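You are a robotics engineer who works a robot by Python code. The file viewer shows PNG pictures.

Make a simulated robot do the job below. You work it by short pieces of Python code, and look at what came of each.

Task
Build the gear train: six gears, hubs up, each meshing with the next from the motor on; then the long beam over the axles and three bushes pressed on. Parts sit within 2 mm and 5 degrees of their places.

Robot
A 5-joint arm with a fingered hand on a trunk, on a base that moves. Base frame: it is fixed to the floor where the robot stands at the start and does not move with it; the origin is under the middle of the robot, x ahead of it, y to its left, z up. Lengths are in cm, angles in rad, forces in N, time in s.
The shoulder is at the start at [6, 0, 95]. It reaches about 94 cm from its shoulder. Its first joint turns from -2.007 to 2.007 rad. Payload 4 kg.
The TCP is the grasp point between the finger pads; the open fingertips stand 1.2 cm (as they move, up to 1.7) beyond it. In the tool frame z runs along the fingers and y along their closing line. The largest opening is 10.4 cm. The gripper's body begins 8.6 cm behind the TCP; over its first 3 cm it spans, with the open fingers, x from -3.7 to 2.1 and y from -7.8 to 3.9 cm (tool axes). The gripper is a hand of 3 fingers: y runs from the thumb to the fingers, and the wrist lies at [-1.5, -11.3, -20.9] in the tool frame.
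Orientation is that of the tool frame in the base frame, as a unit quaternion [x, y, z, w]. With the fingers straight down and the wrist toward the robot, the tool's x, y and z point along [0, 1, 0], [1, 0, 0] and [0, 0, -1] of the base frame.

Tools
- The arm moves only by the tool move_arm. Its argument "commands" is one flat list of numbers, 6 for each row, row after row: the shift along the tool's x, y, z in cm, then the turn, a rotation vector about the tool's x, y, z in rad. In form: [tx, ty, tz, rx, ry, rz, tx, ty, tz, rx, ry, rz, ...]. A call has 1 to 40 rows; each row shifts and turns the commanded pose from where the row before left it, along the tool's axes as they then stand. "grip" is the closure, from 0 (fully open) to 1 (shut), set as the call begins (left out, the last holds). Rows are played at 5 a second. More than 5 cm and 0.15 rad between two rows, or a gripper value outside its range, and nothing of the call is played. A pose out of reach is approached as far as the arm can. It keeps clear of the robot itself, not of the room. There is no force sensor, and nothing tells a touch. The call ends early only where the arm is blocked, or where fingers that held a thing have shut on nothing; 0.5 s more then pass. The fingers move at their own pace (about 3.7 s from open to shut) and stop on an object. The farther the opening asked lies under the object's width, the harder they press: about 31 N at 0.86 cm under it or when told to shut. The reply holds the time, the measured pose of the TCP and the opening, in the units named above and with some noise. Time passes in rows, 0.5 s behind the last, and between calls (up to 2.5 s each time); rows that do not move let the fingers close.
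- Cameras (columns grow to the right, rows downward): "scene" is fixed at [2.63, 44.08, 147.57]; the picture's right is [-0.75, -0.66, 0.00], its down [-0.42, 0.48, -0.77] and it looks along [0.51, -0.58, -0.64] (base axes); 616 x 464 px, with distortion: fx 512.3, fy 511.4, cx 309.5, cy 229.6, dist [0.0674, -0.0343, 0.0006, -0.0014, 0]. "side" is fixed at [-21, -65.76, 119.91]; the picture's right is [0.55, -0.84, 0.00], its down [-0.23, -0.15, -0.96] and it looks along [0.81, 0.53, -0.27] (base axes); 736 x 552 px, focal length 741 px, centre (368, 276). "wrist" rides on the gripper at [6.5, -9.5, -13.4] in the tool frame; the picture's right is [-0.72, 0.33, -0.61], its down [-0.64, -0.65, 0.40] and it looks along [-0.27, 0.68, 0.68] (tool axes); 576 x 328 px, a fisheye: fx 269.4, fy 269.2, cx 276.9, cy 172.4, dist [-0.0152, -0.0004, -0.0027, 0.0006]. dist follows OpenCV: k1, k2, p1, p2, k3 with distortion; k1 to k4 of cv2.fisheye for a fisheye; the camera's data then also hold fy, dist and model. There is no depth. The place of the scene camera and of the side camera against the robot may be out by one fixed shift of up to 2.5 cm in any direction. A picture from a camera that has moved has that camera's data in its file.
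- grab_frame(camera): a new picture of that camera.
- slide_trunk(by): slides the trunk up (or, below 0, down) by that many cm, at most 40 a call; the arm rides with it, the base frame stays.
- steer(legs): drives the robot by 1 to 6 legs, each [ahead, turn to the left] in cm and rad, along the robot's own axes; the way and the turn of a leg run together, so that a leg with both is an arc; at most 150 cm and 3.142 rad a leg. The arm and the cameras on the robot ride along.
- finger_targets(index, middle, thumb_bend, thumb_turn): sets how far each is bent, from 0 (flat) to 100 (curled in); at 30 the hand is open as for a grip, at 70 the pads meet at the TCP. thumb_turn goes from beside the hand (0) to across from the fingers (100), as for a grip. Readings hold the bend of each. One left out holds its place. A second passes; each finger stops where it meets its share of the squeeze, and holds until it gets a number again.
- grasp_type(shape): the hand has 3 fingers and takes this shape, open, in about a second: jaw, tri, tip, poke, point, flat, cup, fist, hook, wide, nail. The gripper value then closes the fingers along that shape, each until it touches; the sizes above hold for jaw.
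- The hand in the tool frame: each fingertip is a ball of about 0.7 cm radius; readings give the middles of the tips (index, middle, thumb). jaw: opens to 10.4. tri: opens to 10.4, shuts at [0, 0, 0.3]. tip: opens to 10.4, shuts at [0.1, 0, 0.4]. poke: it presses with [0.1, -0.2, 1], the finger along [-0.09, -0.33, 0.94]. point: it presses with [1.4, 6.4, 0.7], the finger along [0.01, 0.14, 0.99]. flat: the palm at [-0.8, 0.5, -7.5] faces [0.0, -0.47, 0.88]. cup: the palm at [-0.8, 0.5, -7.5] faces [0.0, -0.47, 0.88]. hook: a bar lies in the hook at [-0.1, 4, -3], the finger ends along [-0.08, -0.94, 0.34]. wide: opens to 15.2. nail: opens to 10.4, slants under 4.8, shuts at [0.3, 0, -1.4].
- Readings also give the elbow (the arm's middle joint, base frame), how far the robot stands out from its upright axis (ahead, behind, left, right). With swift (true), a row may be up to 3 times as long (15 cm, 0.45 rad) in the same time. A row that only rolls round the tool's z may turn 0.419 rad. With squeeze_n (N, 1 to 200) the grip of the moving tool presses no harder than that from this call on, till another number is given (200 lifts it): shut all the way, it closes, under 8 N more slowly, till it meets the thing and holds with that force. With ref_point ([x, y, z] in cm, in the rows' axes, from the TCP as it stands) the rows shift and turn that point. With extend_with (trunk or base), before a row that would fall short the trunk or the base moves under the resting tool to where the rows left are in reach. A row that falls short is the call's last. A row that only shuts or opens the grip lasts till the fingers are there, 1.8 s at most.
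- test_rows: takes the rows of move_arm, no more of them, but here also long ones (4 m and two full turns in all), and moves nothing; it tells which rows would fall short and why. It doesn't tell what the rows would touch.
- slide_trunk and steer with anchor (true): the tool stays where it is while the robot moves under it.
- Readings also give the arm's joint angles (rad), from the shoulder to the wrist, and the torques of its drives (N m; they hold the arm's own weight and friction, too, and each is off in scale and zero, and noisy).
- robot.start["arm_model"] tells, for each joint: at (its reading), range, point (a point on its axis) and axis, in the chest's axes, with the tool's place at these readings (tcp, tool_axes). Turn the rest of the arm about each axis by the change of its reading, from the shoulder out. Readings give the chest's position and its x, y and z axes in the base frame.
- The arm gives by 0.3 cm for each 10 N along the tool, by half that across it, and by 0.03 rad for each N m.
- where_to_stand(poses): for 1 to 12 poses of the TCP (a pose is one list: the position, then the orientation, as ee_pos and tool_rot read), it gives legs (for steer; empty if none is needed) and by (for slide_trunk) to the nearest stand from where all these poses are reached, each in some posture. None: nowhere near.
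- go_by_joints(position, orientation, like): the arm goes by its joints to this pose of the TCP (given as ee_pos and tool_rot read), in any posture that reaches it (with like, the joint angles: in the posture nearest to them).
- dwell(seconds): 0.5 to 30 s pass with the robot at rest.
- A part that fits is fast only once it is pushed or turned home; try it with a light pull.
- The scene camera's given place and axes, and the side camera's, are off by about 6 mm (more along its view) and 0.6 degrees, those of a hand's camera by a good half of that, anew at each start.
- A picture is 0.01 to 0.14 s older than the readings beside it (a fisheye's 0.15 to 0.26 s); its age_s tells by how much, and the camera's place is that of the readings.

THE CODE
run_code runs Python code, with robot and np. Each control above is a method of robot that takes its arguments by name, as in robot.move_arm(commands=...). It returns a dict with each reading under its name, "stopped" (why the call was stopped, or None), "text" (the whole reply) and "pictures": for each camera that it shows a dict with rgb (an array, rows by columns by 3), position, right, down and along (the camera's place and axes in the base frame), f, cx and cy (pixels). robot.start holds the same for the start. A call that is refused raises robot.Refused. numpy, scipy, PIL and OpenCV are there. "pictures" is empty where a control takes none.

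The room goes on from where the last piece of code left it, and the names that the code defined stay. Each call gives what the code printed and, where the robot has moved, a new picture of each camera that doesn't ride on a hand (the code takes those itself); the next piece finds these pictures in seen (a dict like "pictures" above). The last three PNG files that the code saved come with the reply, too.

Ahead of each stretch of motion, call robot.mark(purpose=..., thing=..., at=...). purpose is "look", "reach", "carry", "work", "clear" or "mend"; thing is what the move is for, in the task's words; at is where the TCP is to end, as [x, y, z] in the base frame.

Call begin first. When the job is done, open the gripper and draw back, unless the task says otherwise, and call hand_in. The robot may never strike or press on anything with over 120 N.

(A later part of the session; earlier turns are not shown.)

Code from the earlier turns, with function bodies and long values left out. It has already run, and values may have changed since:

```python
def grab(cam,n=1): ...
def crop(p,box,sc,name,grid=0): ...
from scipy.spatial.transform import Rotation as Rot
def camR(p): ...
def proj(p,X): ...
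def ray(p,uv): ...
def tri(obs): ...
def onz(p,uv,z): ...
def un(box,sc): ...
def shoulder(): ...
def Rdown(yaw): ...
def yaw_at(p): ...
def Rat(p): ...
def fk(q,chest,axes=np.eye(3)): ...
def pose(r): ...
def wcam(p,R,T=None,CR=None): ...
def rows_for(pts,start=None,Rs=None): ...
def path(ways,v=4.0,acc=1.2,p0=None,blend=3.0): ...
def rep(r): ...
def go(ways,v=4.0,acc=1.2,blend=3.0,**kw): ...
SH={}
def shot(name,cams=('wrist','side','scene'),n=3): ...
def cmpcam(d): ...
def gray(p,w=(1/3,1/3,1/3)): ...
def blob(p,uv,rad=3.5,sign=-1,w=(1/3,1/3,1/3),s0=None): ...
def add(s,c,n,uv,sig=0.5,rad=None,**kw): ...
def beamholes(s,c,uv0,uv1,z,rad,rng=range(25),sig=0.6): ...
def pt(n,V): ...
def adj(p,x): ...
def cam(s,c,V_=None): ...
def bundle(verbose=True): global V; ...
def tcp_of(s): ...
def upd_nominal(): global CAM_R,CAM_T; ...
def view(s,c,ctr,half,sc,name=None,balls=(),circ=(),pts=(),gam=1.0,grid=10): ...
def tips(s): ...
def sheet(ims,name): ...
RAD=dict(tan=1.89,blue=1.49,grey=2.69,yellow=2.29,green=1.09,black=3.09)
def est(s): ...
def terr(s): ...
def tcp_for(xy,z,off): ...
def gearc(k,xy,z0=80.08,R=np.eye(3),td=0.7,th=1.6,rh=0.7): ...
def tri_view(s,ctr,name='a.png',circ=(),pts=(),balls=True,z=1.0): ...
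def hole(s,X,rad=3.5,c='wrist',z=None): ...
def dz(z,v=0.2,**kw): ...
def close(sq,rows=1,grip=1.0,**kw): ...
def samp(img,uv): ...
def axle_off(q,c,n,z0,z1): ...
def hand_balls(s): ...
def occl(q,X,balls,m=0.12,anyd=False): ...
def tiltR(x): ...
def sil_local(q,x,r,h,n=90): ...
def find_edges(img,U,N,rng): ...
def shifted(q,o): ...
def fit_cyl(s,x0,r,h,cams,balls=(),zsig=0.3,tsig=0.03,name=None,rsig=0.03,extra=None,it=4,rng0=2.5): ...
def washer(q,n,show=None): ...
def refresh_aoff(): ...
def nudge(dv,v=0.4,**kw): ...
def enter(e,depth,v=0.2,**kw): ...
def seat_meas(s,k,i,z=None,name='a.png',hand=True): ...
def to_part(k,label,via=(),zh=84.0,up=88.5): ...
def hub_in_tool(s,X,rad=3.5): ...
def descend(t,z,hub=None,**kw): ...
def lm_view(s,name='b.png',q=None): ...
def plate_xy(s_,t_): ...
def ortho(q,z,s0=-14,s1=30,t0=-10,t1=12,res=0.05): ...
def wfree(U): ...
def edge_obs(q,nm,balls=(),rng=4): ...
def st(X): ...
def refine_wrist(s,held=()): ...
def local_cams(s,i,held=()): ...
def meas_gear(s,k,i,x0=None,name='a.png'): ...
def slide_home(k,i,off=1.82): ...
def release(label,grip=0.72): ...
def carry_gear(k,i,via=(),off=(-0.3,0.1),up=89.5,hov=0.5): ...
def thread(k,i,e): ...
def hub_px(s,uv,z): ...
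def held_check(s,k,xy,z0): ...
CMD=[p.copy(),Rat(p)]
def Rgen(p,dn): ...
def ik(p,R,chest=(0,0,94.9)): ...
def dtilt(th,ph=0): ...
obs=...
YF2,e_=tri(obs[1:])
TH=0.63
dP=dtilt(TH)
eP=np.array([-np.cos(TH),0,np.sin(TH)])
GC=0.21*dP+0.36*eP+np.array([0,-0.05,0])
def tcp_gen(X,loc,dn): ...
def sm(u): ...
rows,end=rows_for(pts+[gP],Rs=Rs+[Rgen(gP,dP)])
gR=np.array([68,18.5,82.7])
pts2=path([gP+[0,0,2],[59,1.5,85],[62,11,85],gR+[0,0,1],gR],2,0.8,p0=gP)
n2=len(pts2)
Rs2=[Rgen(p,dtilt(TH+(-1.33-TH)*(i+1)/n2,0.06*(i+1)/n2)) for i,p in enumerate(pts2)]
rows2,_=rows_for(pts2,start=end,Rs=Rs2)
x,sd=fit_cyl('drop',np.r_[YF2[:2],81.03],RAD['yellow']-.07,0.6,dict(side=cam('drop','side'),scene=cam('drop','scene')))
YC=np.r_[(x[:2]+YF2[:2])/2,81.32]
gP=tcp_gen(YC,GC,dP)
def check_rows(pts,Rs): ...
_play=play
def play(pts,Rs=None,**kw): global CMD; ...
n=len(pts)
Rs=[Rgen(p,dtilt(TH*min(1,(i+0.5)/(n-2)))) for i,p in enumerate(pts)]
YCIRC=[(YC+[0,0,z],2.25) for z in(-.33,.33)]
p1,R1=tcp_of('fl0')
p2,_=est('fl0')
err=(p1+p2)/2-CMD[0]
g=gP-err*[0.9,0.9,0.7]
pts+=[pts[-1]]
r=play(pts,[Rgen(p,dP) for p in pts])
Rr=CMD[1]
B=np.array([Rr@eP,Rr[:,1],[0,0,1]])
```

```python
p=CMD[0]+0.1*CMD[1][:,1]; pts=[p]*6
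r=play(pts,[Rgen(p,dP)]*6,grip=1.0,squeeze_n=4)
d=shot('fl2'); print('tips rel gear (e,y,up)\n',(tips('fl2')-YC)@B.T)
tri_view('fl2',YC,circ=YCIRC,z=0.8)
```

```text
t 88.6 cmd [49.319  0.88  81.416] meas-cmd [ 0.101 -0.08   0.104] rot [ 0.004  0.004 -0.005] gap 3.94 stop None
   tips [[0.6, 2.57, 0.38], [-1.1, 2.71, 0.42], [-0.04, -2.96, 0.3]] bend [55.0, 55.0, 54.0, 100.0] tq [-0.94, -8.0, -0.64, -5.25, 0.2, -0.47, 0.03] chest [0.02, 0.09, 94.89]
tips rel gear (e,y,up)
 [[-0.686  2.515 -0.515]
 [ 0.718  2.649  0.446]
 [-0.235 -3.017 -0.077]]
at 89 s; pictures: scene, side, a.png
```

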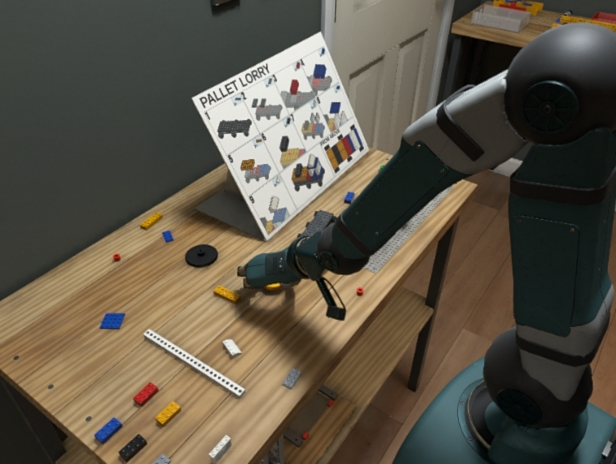

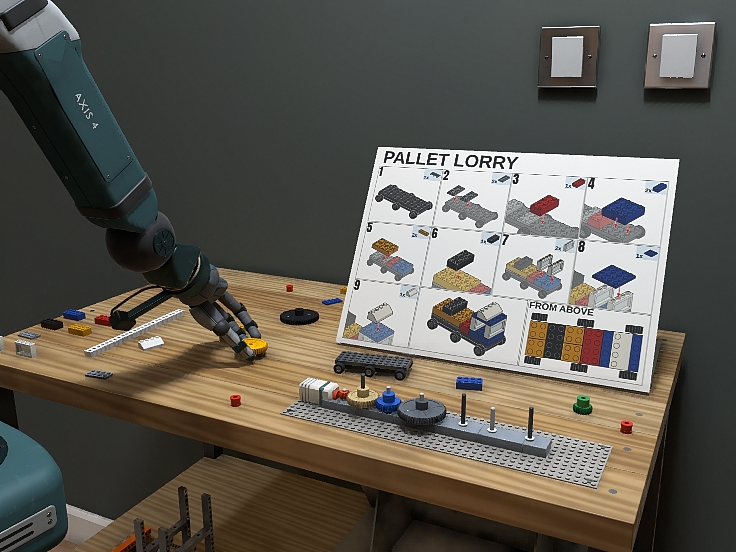

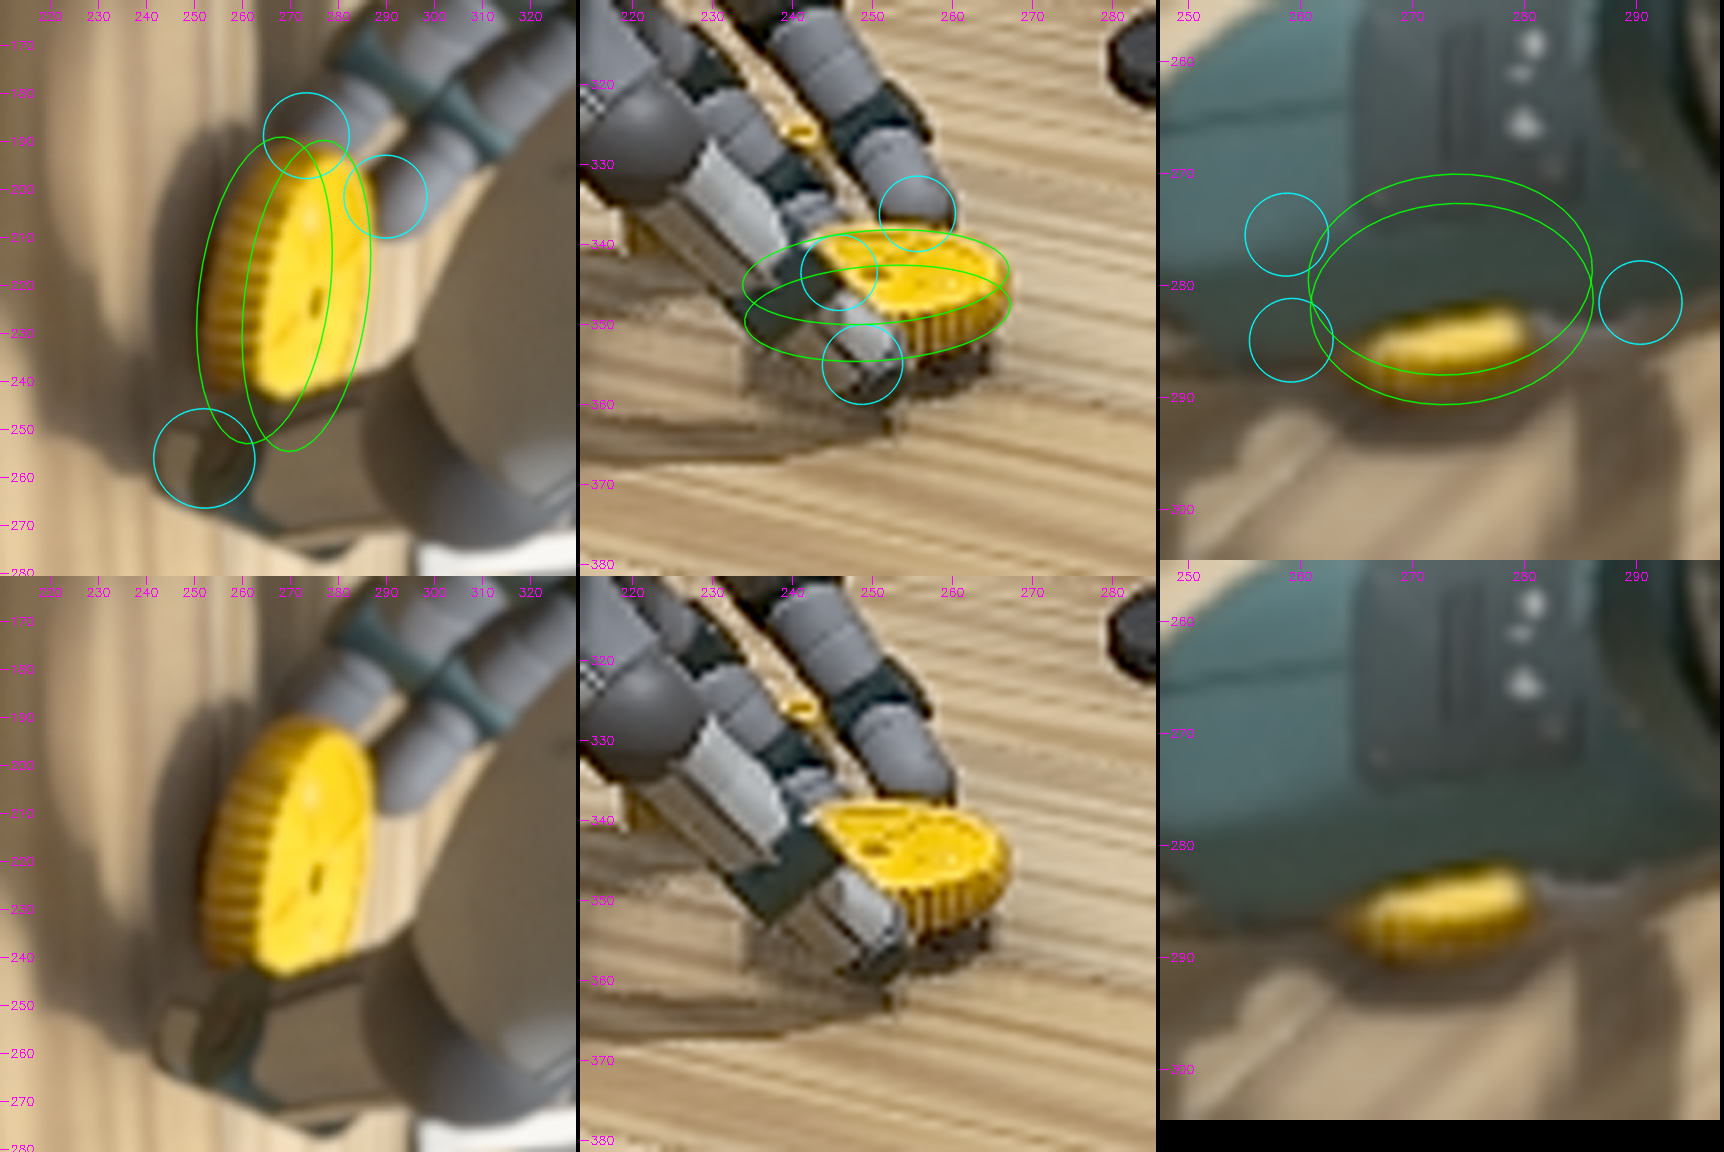

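```python
gR=np.array([68,18.5,83.8]); PS=1.30
robot.mark(purpose='mend',thing='yellow gear',at=[68,18.5,82.6])
pts=path([CMD[0]+[0,0,1.5]],0.6,0.3)
r=play(pts,[Rgen(p,dP) for p in pts],squeeze_n=5)
d=shot('fl3',n=2)
def ycirc(s,th=TH):
    p,R=tcp_of(s); Rg=R@Rot.from_rotvec([0,th,0]).as_matrix(); c=p+R@GC
    return [(c+Rg[:,2]*z,rr,Rg) for z,rr in((-.33,2.25),(.33,2.25),(1.3,.7))]
tri_view('fl3',YC+[0,0,1.5],'b.png',circ=ycirc('fl3'),z=0.8)
if 3.6<r['finger_gap']<4.3:
    pts=path([CMD[0]+[1,0.2,1.5],[58,3,84.8],[61,12,84.8],gR],1.7,0.6); n=len(pts)
    u=np.cumsum(np.minimum(1,0.4*np.minimum(np.arange(n)+1,np.arange(n)[::-1]+1))); u/=u[-1]
    Rs=[Rgen(p,dtilt(TH+(-PS-TH)*v,0.04*v)) for v,p in zip(u,pts)]; check_rows(pts,Rs)
    while np.linalg.norm(np.reshape(rows_for(pts,Rs=Rs)[0],(-1,6))[:,3:],axis=1).max()>0.145:
        n+=1; P_=np.vstack([CMD[0]]+pts); pts=[np.array([np.interp(v,np.linspace(0,1,len(P_)),P_[:,j]) for j in range(3)]) for v in (np.arange(n)+1)/n]
        u=np.cumsum(np.minimum(1,0.4*np.minimum(np.arange(n)+1,np.arange(n)[::-1]+1))); u/=u[-1]
        Rs=[Rgen(p,dtilt(TH+(-PS-TH)*v,0.04*v)) for v,p in zip(u,pts)]
    check_rows(pts,Rs)
    r=play(pts+[pts[-1]],Rs+[Rs[-1]])
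    d=shot('fl4'); tri_view('fl4',gR,circ=ycirc('fl4'),z=0.7)
```

```text
t 90.0 cmd [49.319  0.88  82.916] meas-cmd [ 0.151 -0.1    0.074] rot [ 0.004  0.004 -0.005] gap 3.83 stop None
   tips [[0.6, 2.57, 0.38], [-1.1, 2.71, 0.42], [-0.04, -2.96, 0.3]] bend [55.0, 55.0, 55.0, 100.0] tq [-1.02, -8.46, -0.57, -5.95, 0.21, -0.69, 0.03] chest [0.02, 0.09, 94.89]
20 rows, max 1.61 0.175
24 rows, max 1.34 0.143
t 95.2 cmd [68.  18.5 83.8] meas-cmd [ 0.17 -0.2  -0.05] rot [ 0.006  0.002 -0.004] gap 3.87 stop None
   tips [[0.6, 2.57, 0.38], [-0.97, 2.57, 0.4], [-0.04, -2.96, 0.3]] bend [55.0, 56.0, 54.0, 100.0] tq [-1.11, -16.69, -0.52, -5.37, 0.21, -1.07, 0.01] chest [0.04, 0.1, 94.89]
at 95 s; pictures: scene, side, b.png, a.png
```

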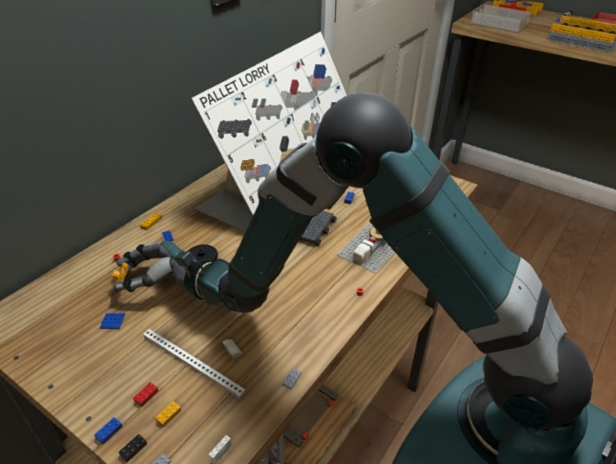

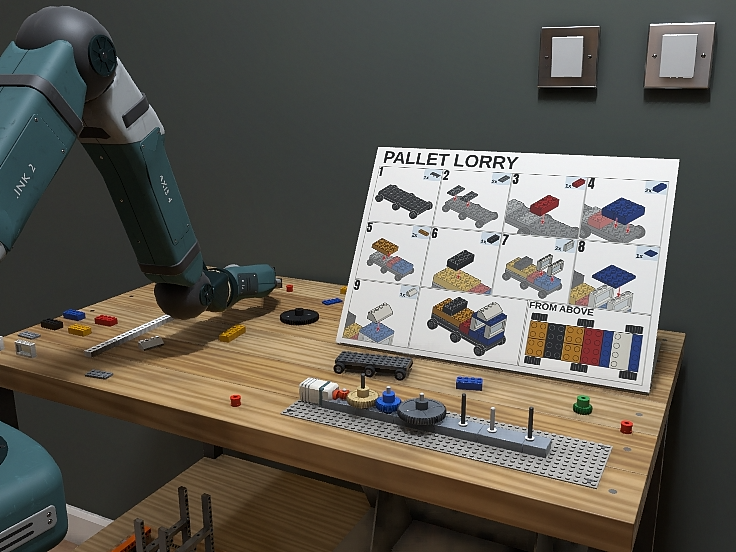

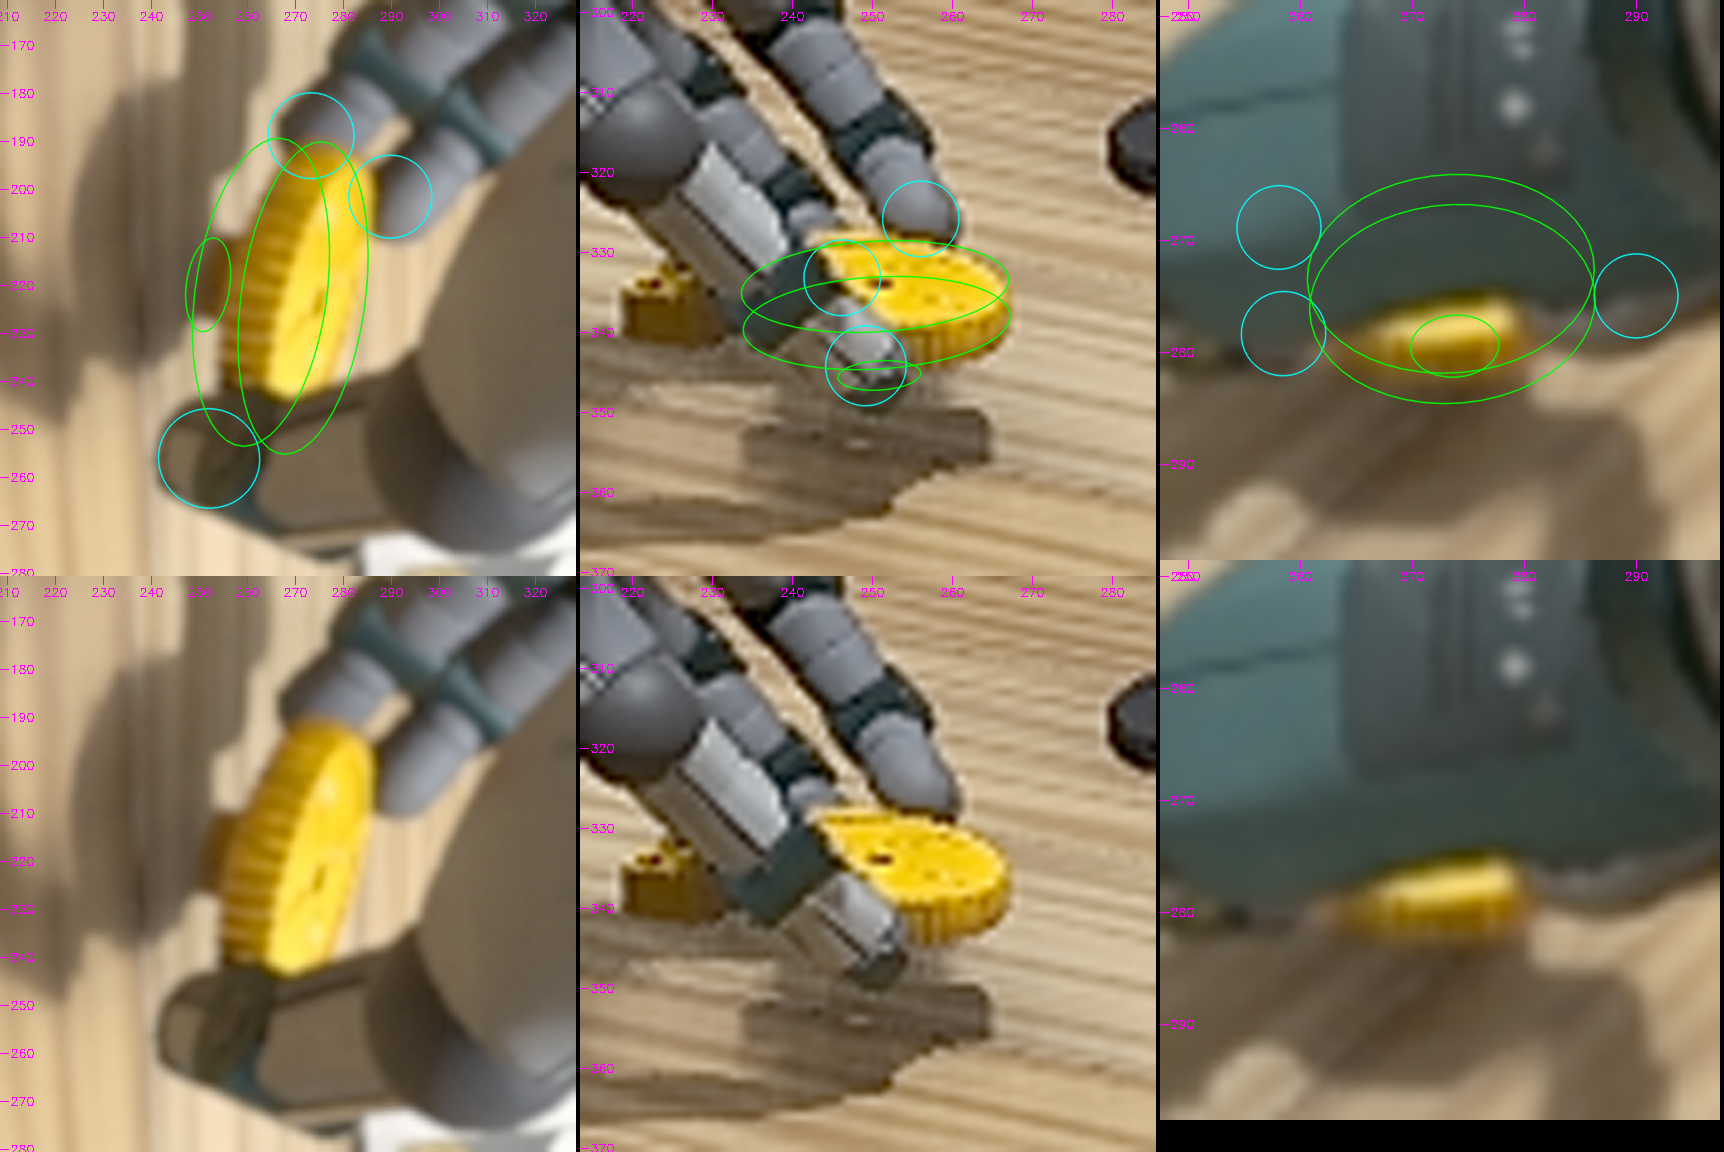

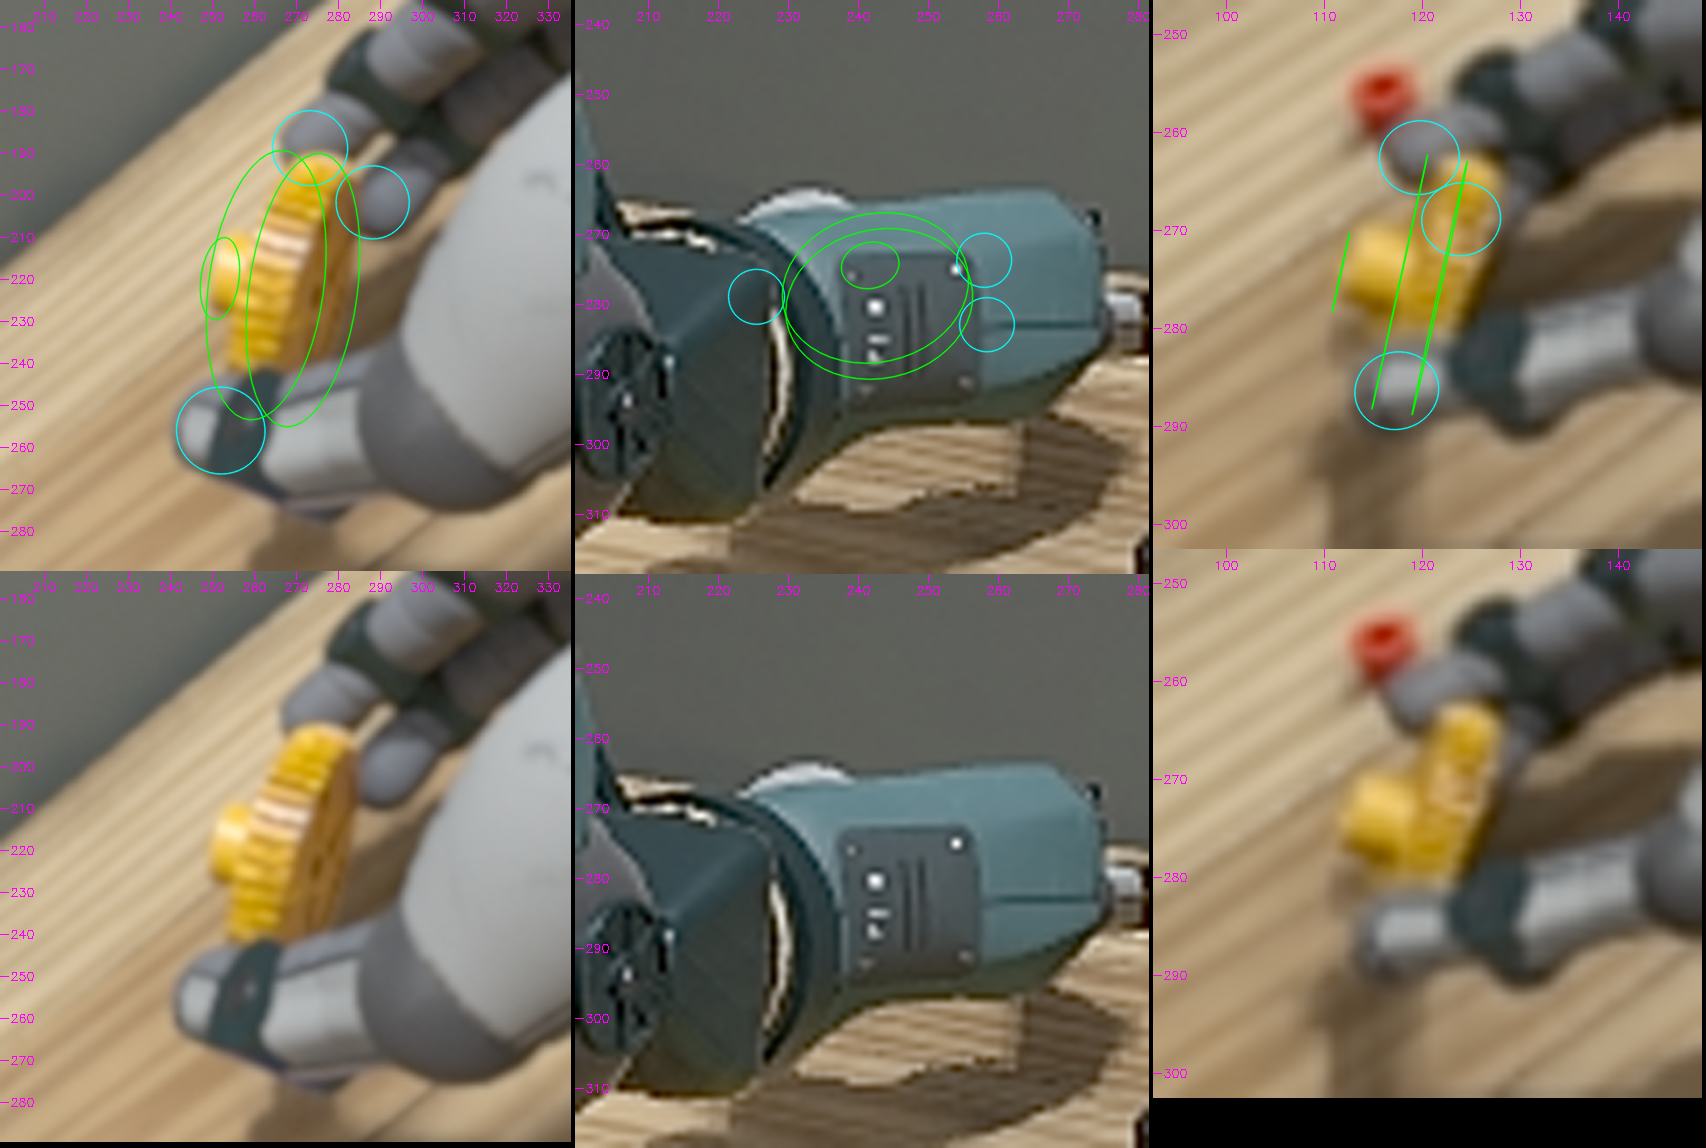

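```python
dR=dtilt(-PS,0.04)
pts=path([np.r_[CMD[0][:2],82.55]],0.4,0.25)
r=play(pts,[Rgen(p,dR) for p in pts])
d=shot('fl5',n=2); tri_view('fl5',CMD[0],'b.png',balls=False,z=0.7)
r=close(8,grip=0.27)
r=robot.dwell(seconds=0.5); LAST=r
d=shot('fl6'); tri_view('fl6',CMD[0]-[1,1,1],balls=False,z=0.6)
```

```text
t 96.5 cmd [68.   18.5  82.55] meas-cmd [ 0.06 -0.3   0.09] rot [ 0.006  0.002 -0.004] gap 3.87 stop None
   tips [[0.6, 2.57, 0.38], [-0.97, 2.57, 0.4], [-0.04, -2.96, 0.3]] bend [55.0, 56.0, 54.0, 100.0] tq [-1.24, -16.68, -0.47, -5.21, 0.2, -1.08, -0.03] chest [0.03, 0.09, 94.89]
t 97.9 cmd [68.   18.5  82.55] meas-cmd [ 0.05 -0.3   0.11] rot [ 0.006  0.002 -0.004] gap 7.73 stop None
   tips [[0.6, 4.48, 0.38], [-1.04, 4.49, 0.44], [-0.04, -4.69, 0.27]] bend [41.0, 41.0, 39.0, 99.0] tq [-0.97, -16.87, -0.53, -5.03, 0.2, -0.98, -0.07] chest [0.02, 0.09, 94.89]
at 98 s; pictures: scene, side, b.png, a.png
```

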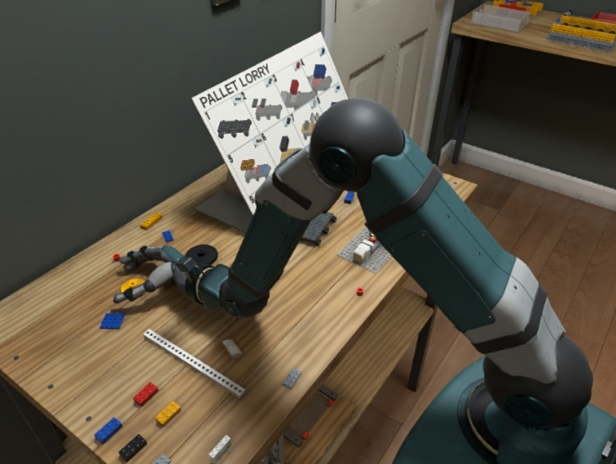

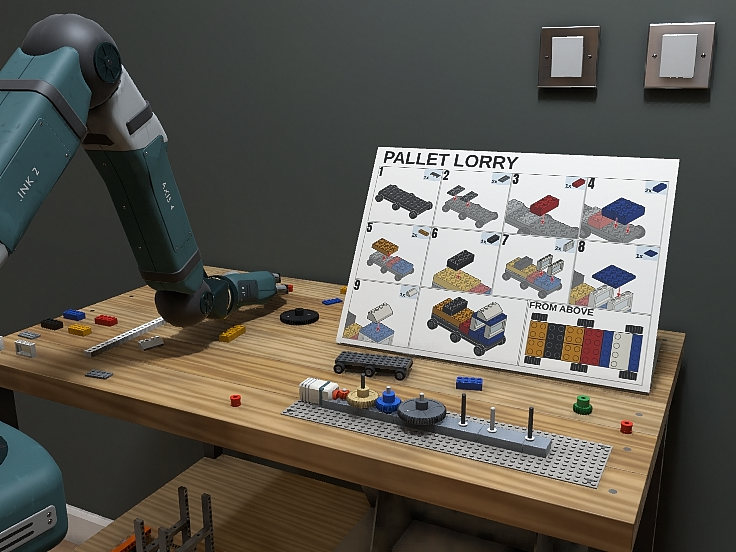

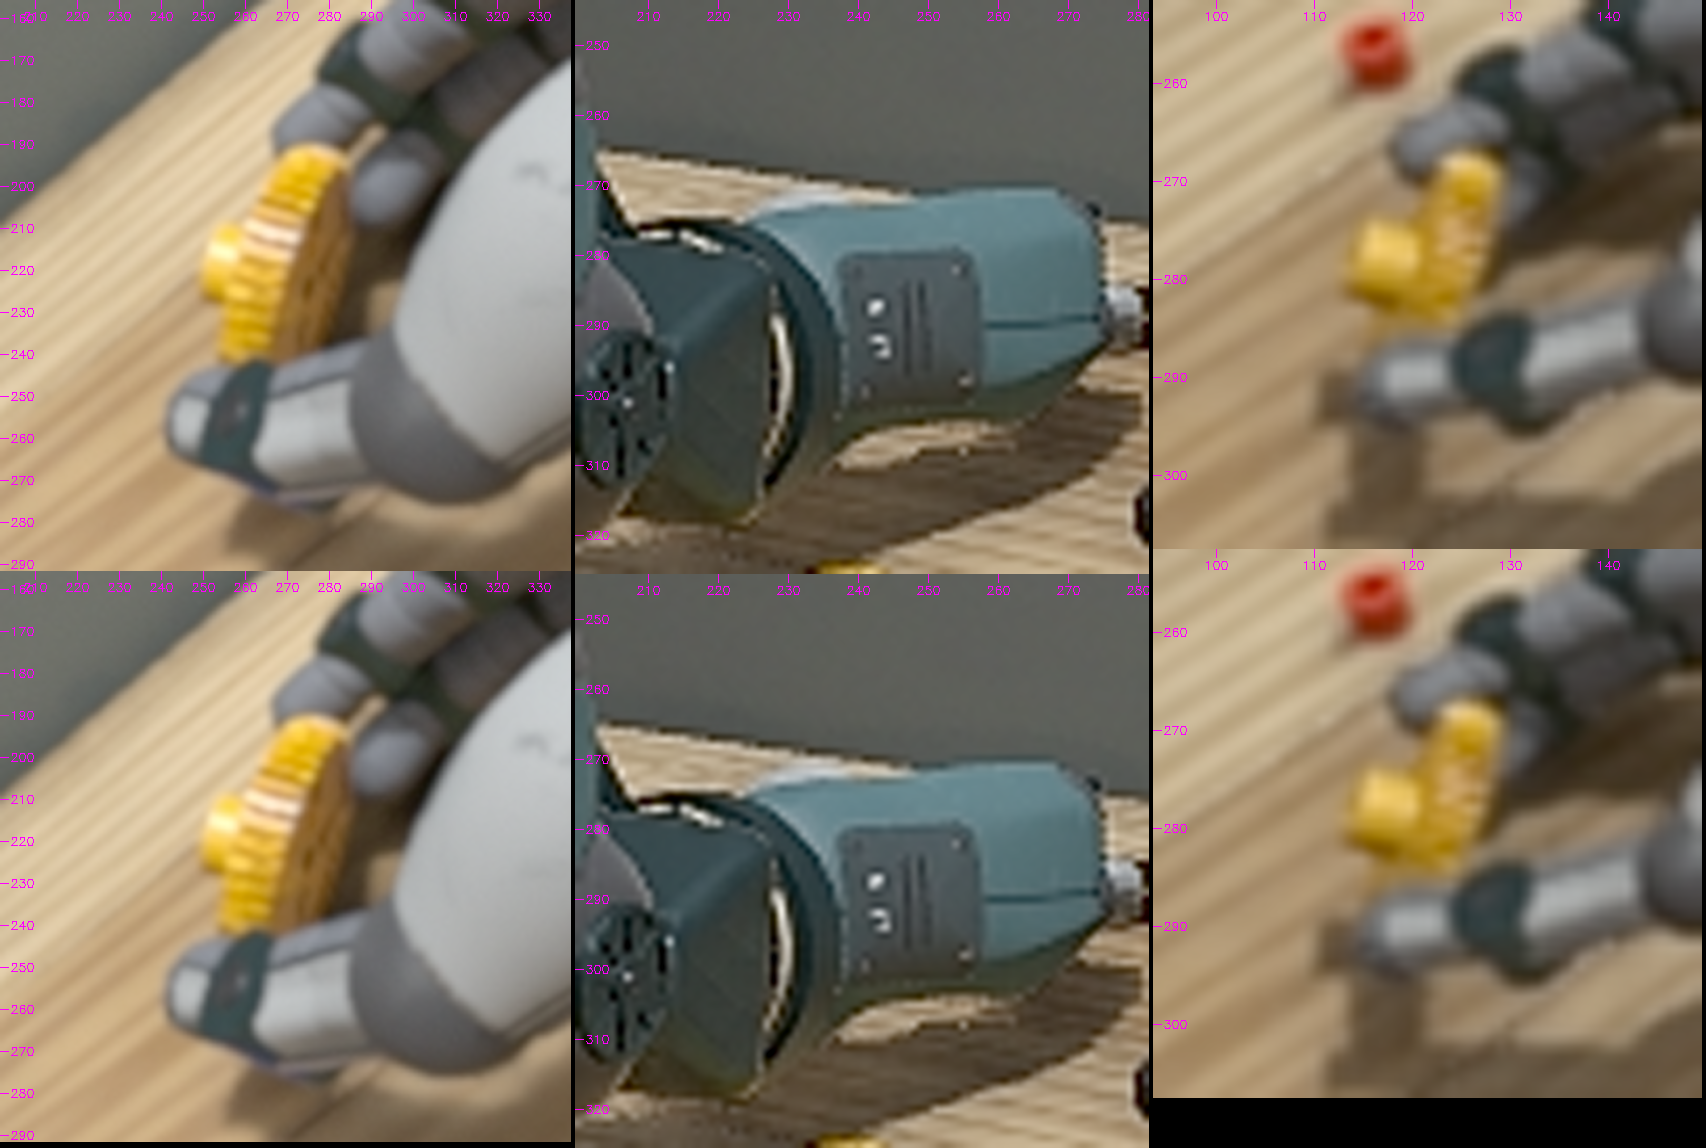

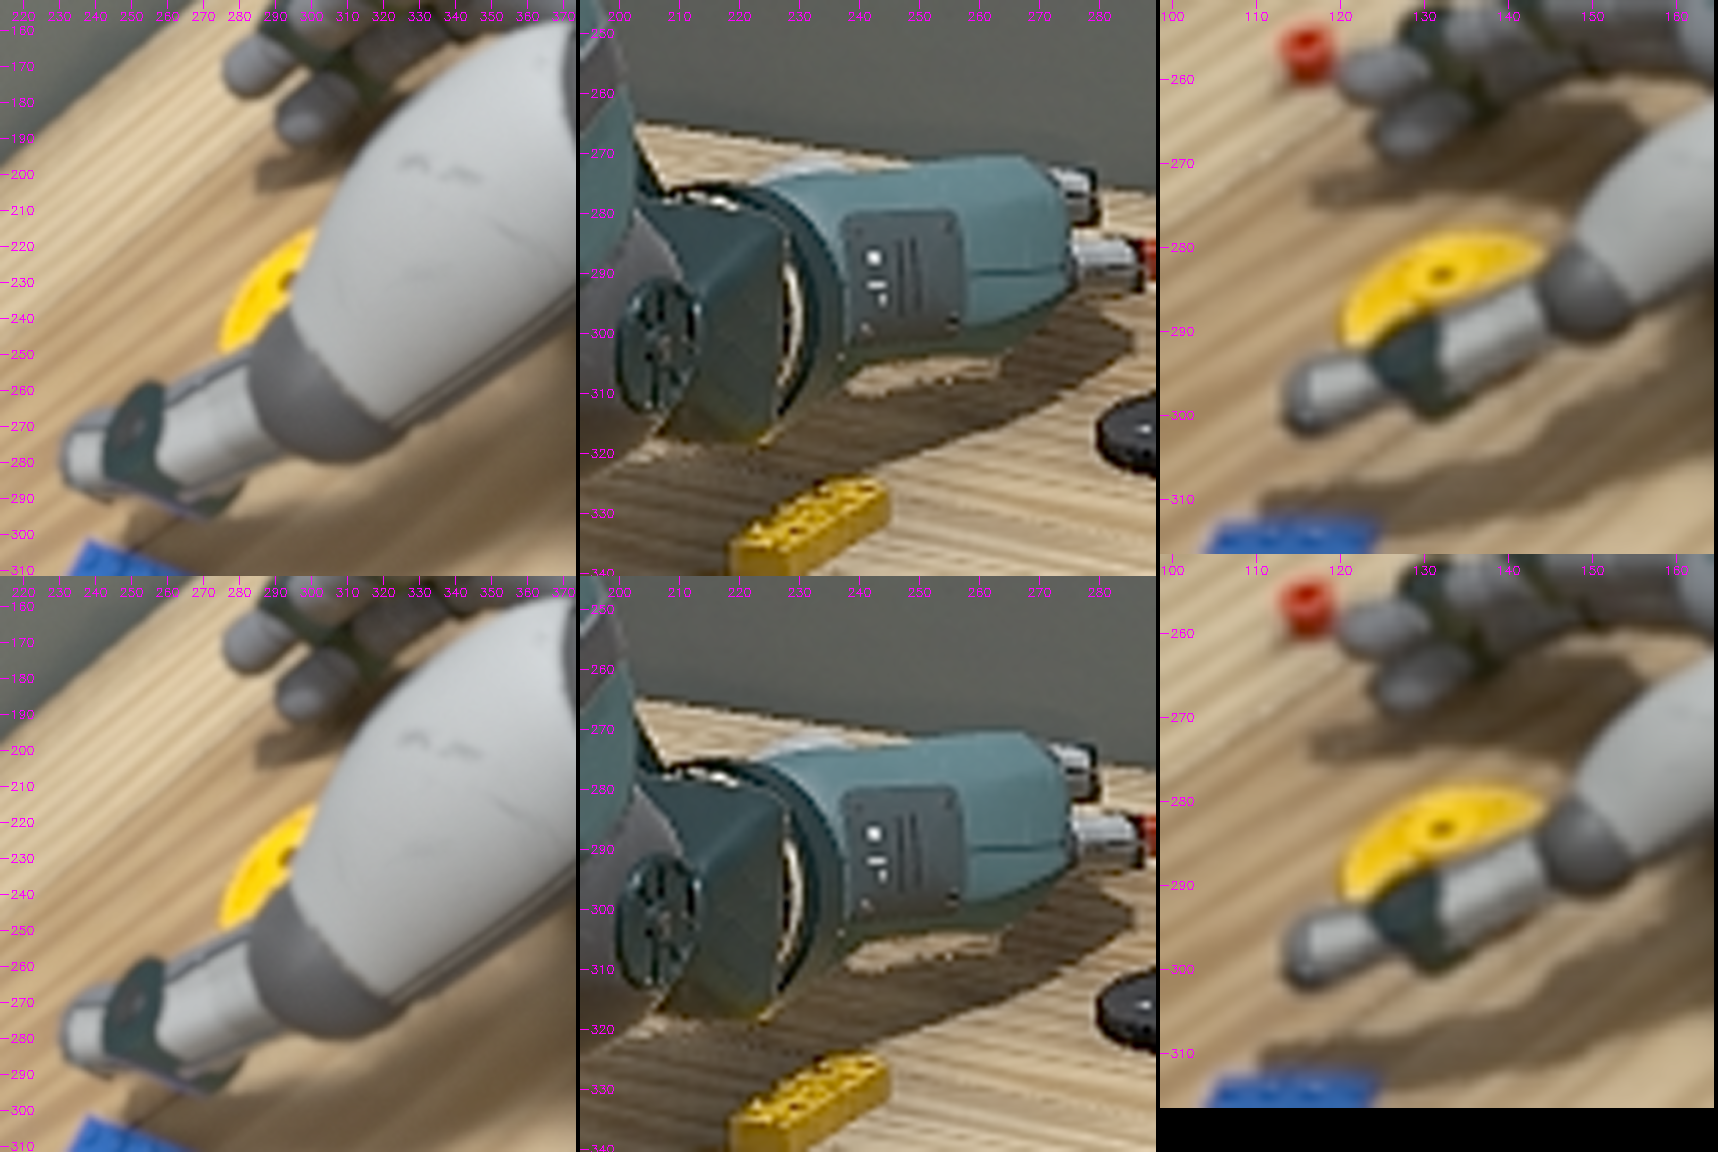

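```python
uv=blob(SH['fl6']['scene'],(132,283.2),2.0); Y2=onz(cam('fl6','scene'),uv,81.73); print(uv,Y2)
g=tcp_for(Y2,84.0,np.array([-0.27,0.1])+[-0.2,0.0])
robot.mark(purpose='reach',thing='yellow gear',at=[g[0],g[1],82.0])
pts=path([CMD[0]+[0,0,2.2]],1.0,0.6)
r=play(pts,[Rgen(p,dR) for p in pts],quiet=True)
n=16; u=np.cumsum(np.minimum(1,0.5*np.minimum(np.arange(n)+1,np.arange(n)[::-1]+1))); u/=u[-1]
pts=[CMD[0]+(g-CMD[0])*v+[0,0,1.0*np.sin(np.pi*v)] for v in u]; Rs=[Rgen(p,dtilt(-PS*(1-v),0.04*(1-v))) for v,p in zip(u,pts)]; check_rows(pts,Rs)
r=play(pts+[pts[-1]],Rs+[Rs[-1]],grip=0.75)
d=shot('y0'); print(terr('y0'))
print(tri([(cam('y0',c),blob(d[c],proj(cam('y0',c),Y2)[0],1.8)) for c in('side','scene')]))
tri_view('y0',Y2+[0,0,.7],circ=gearc('yellow',Y2))
```

```text
[132.088 283.253] [67.076 17.465 81.73 ]
16 rows, max 0.27 0.149
t 103.1 cmd [66.857 17.893 84.   ] meas-cmd [ 0.303 -0.173 -0.06 ] rot [-0.001  0.006 -0.004] gap 2.7 stop None
   tips [[0.63, 2.06, 0.45], [-1.05, 2.01, 0.41], [-0.01, -2.15, 0.27]] bend [60.0, 61.0, 60.0, 100.0] tq [-1.62, -17.78, -0.62, -7.74, 0.22, -0.5, 0.09] chest [0.03, 0.09, 94.89]
[-0.293  0.188  0.068]
(array([66.947, 17.531, 81.871]), [0.014357822763047482, 0.01435782276304948])
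at 103 s; pictures: scene, side, a.png
```

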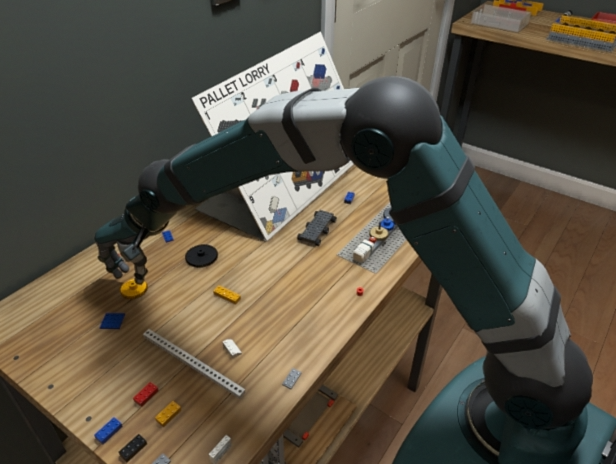

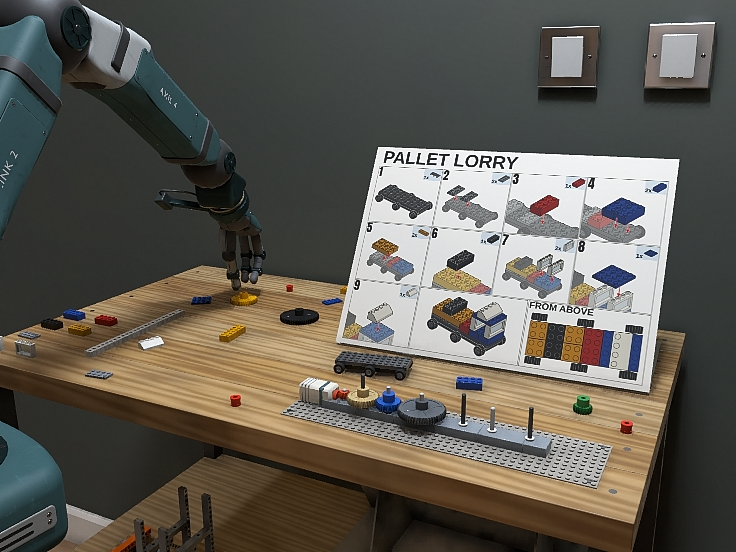

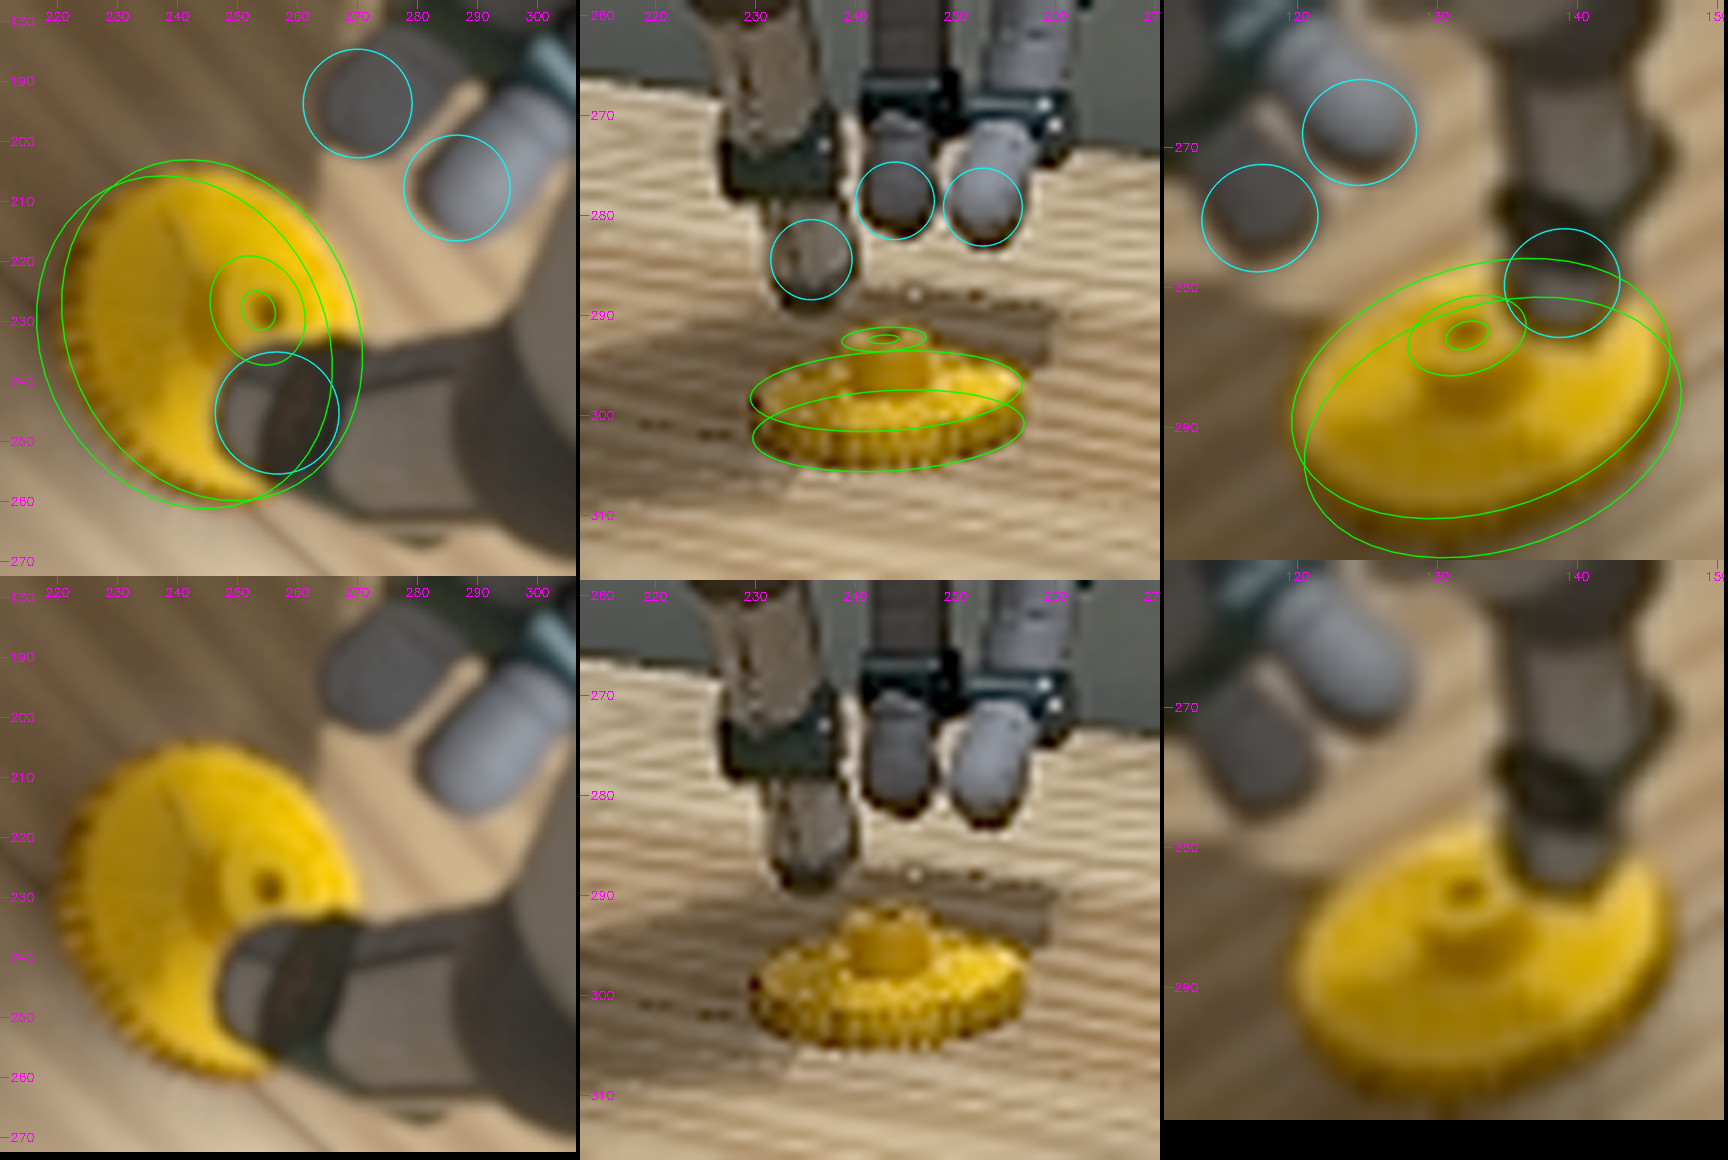

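```python
HUBC=np.array([-0.27,0.08])
t=hub_px('y0',(255.2,229.2),81.83)
r=descend(t,82.08,grip=0.71,squeeze_n=4)
d=shot('y1',n=2); print(terr('y1'))
t=hub_in_tool('y1',Y2)
tri_view('y1',Y2,'b.png',circ=gearc('yellow',Y2),z=1.2)
```

```text
hub in tool [-0.273 -0.012  2.23 ]
t 104.5 cmd [66.77  17.867 82.08 ] meas-cmd [ 0.15  -0.177  0.08 ] rot [ 0.     0.007 -0.006] gap 3.04 stop None
   tips [[0.56, 2.19, 0.37], [-1.14, 2.19, 0.4], [0.03, -2.35, 0.29]] bend [59.0, 59.0, 58.0, 100.0] tq [-1.06, -17.56, -0.48, -7.54, 0.2, -0.65, 0.04] chest [0.03, 0.09, 94.89]
[-0.223  0.018  0.022]
hub seen in tool frame [-0.237  0.192  0.39 ] px [270.565 220.153] world [-0.196  0.023  0.   ]
at 105 s; pictures: scene, side, b.png
```

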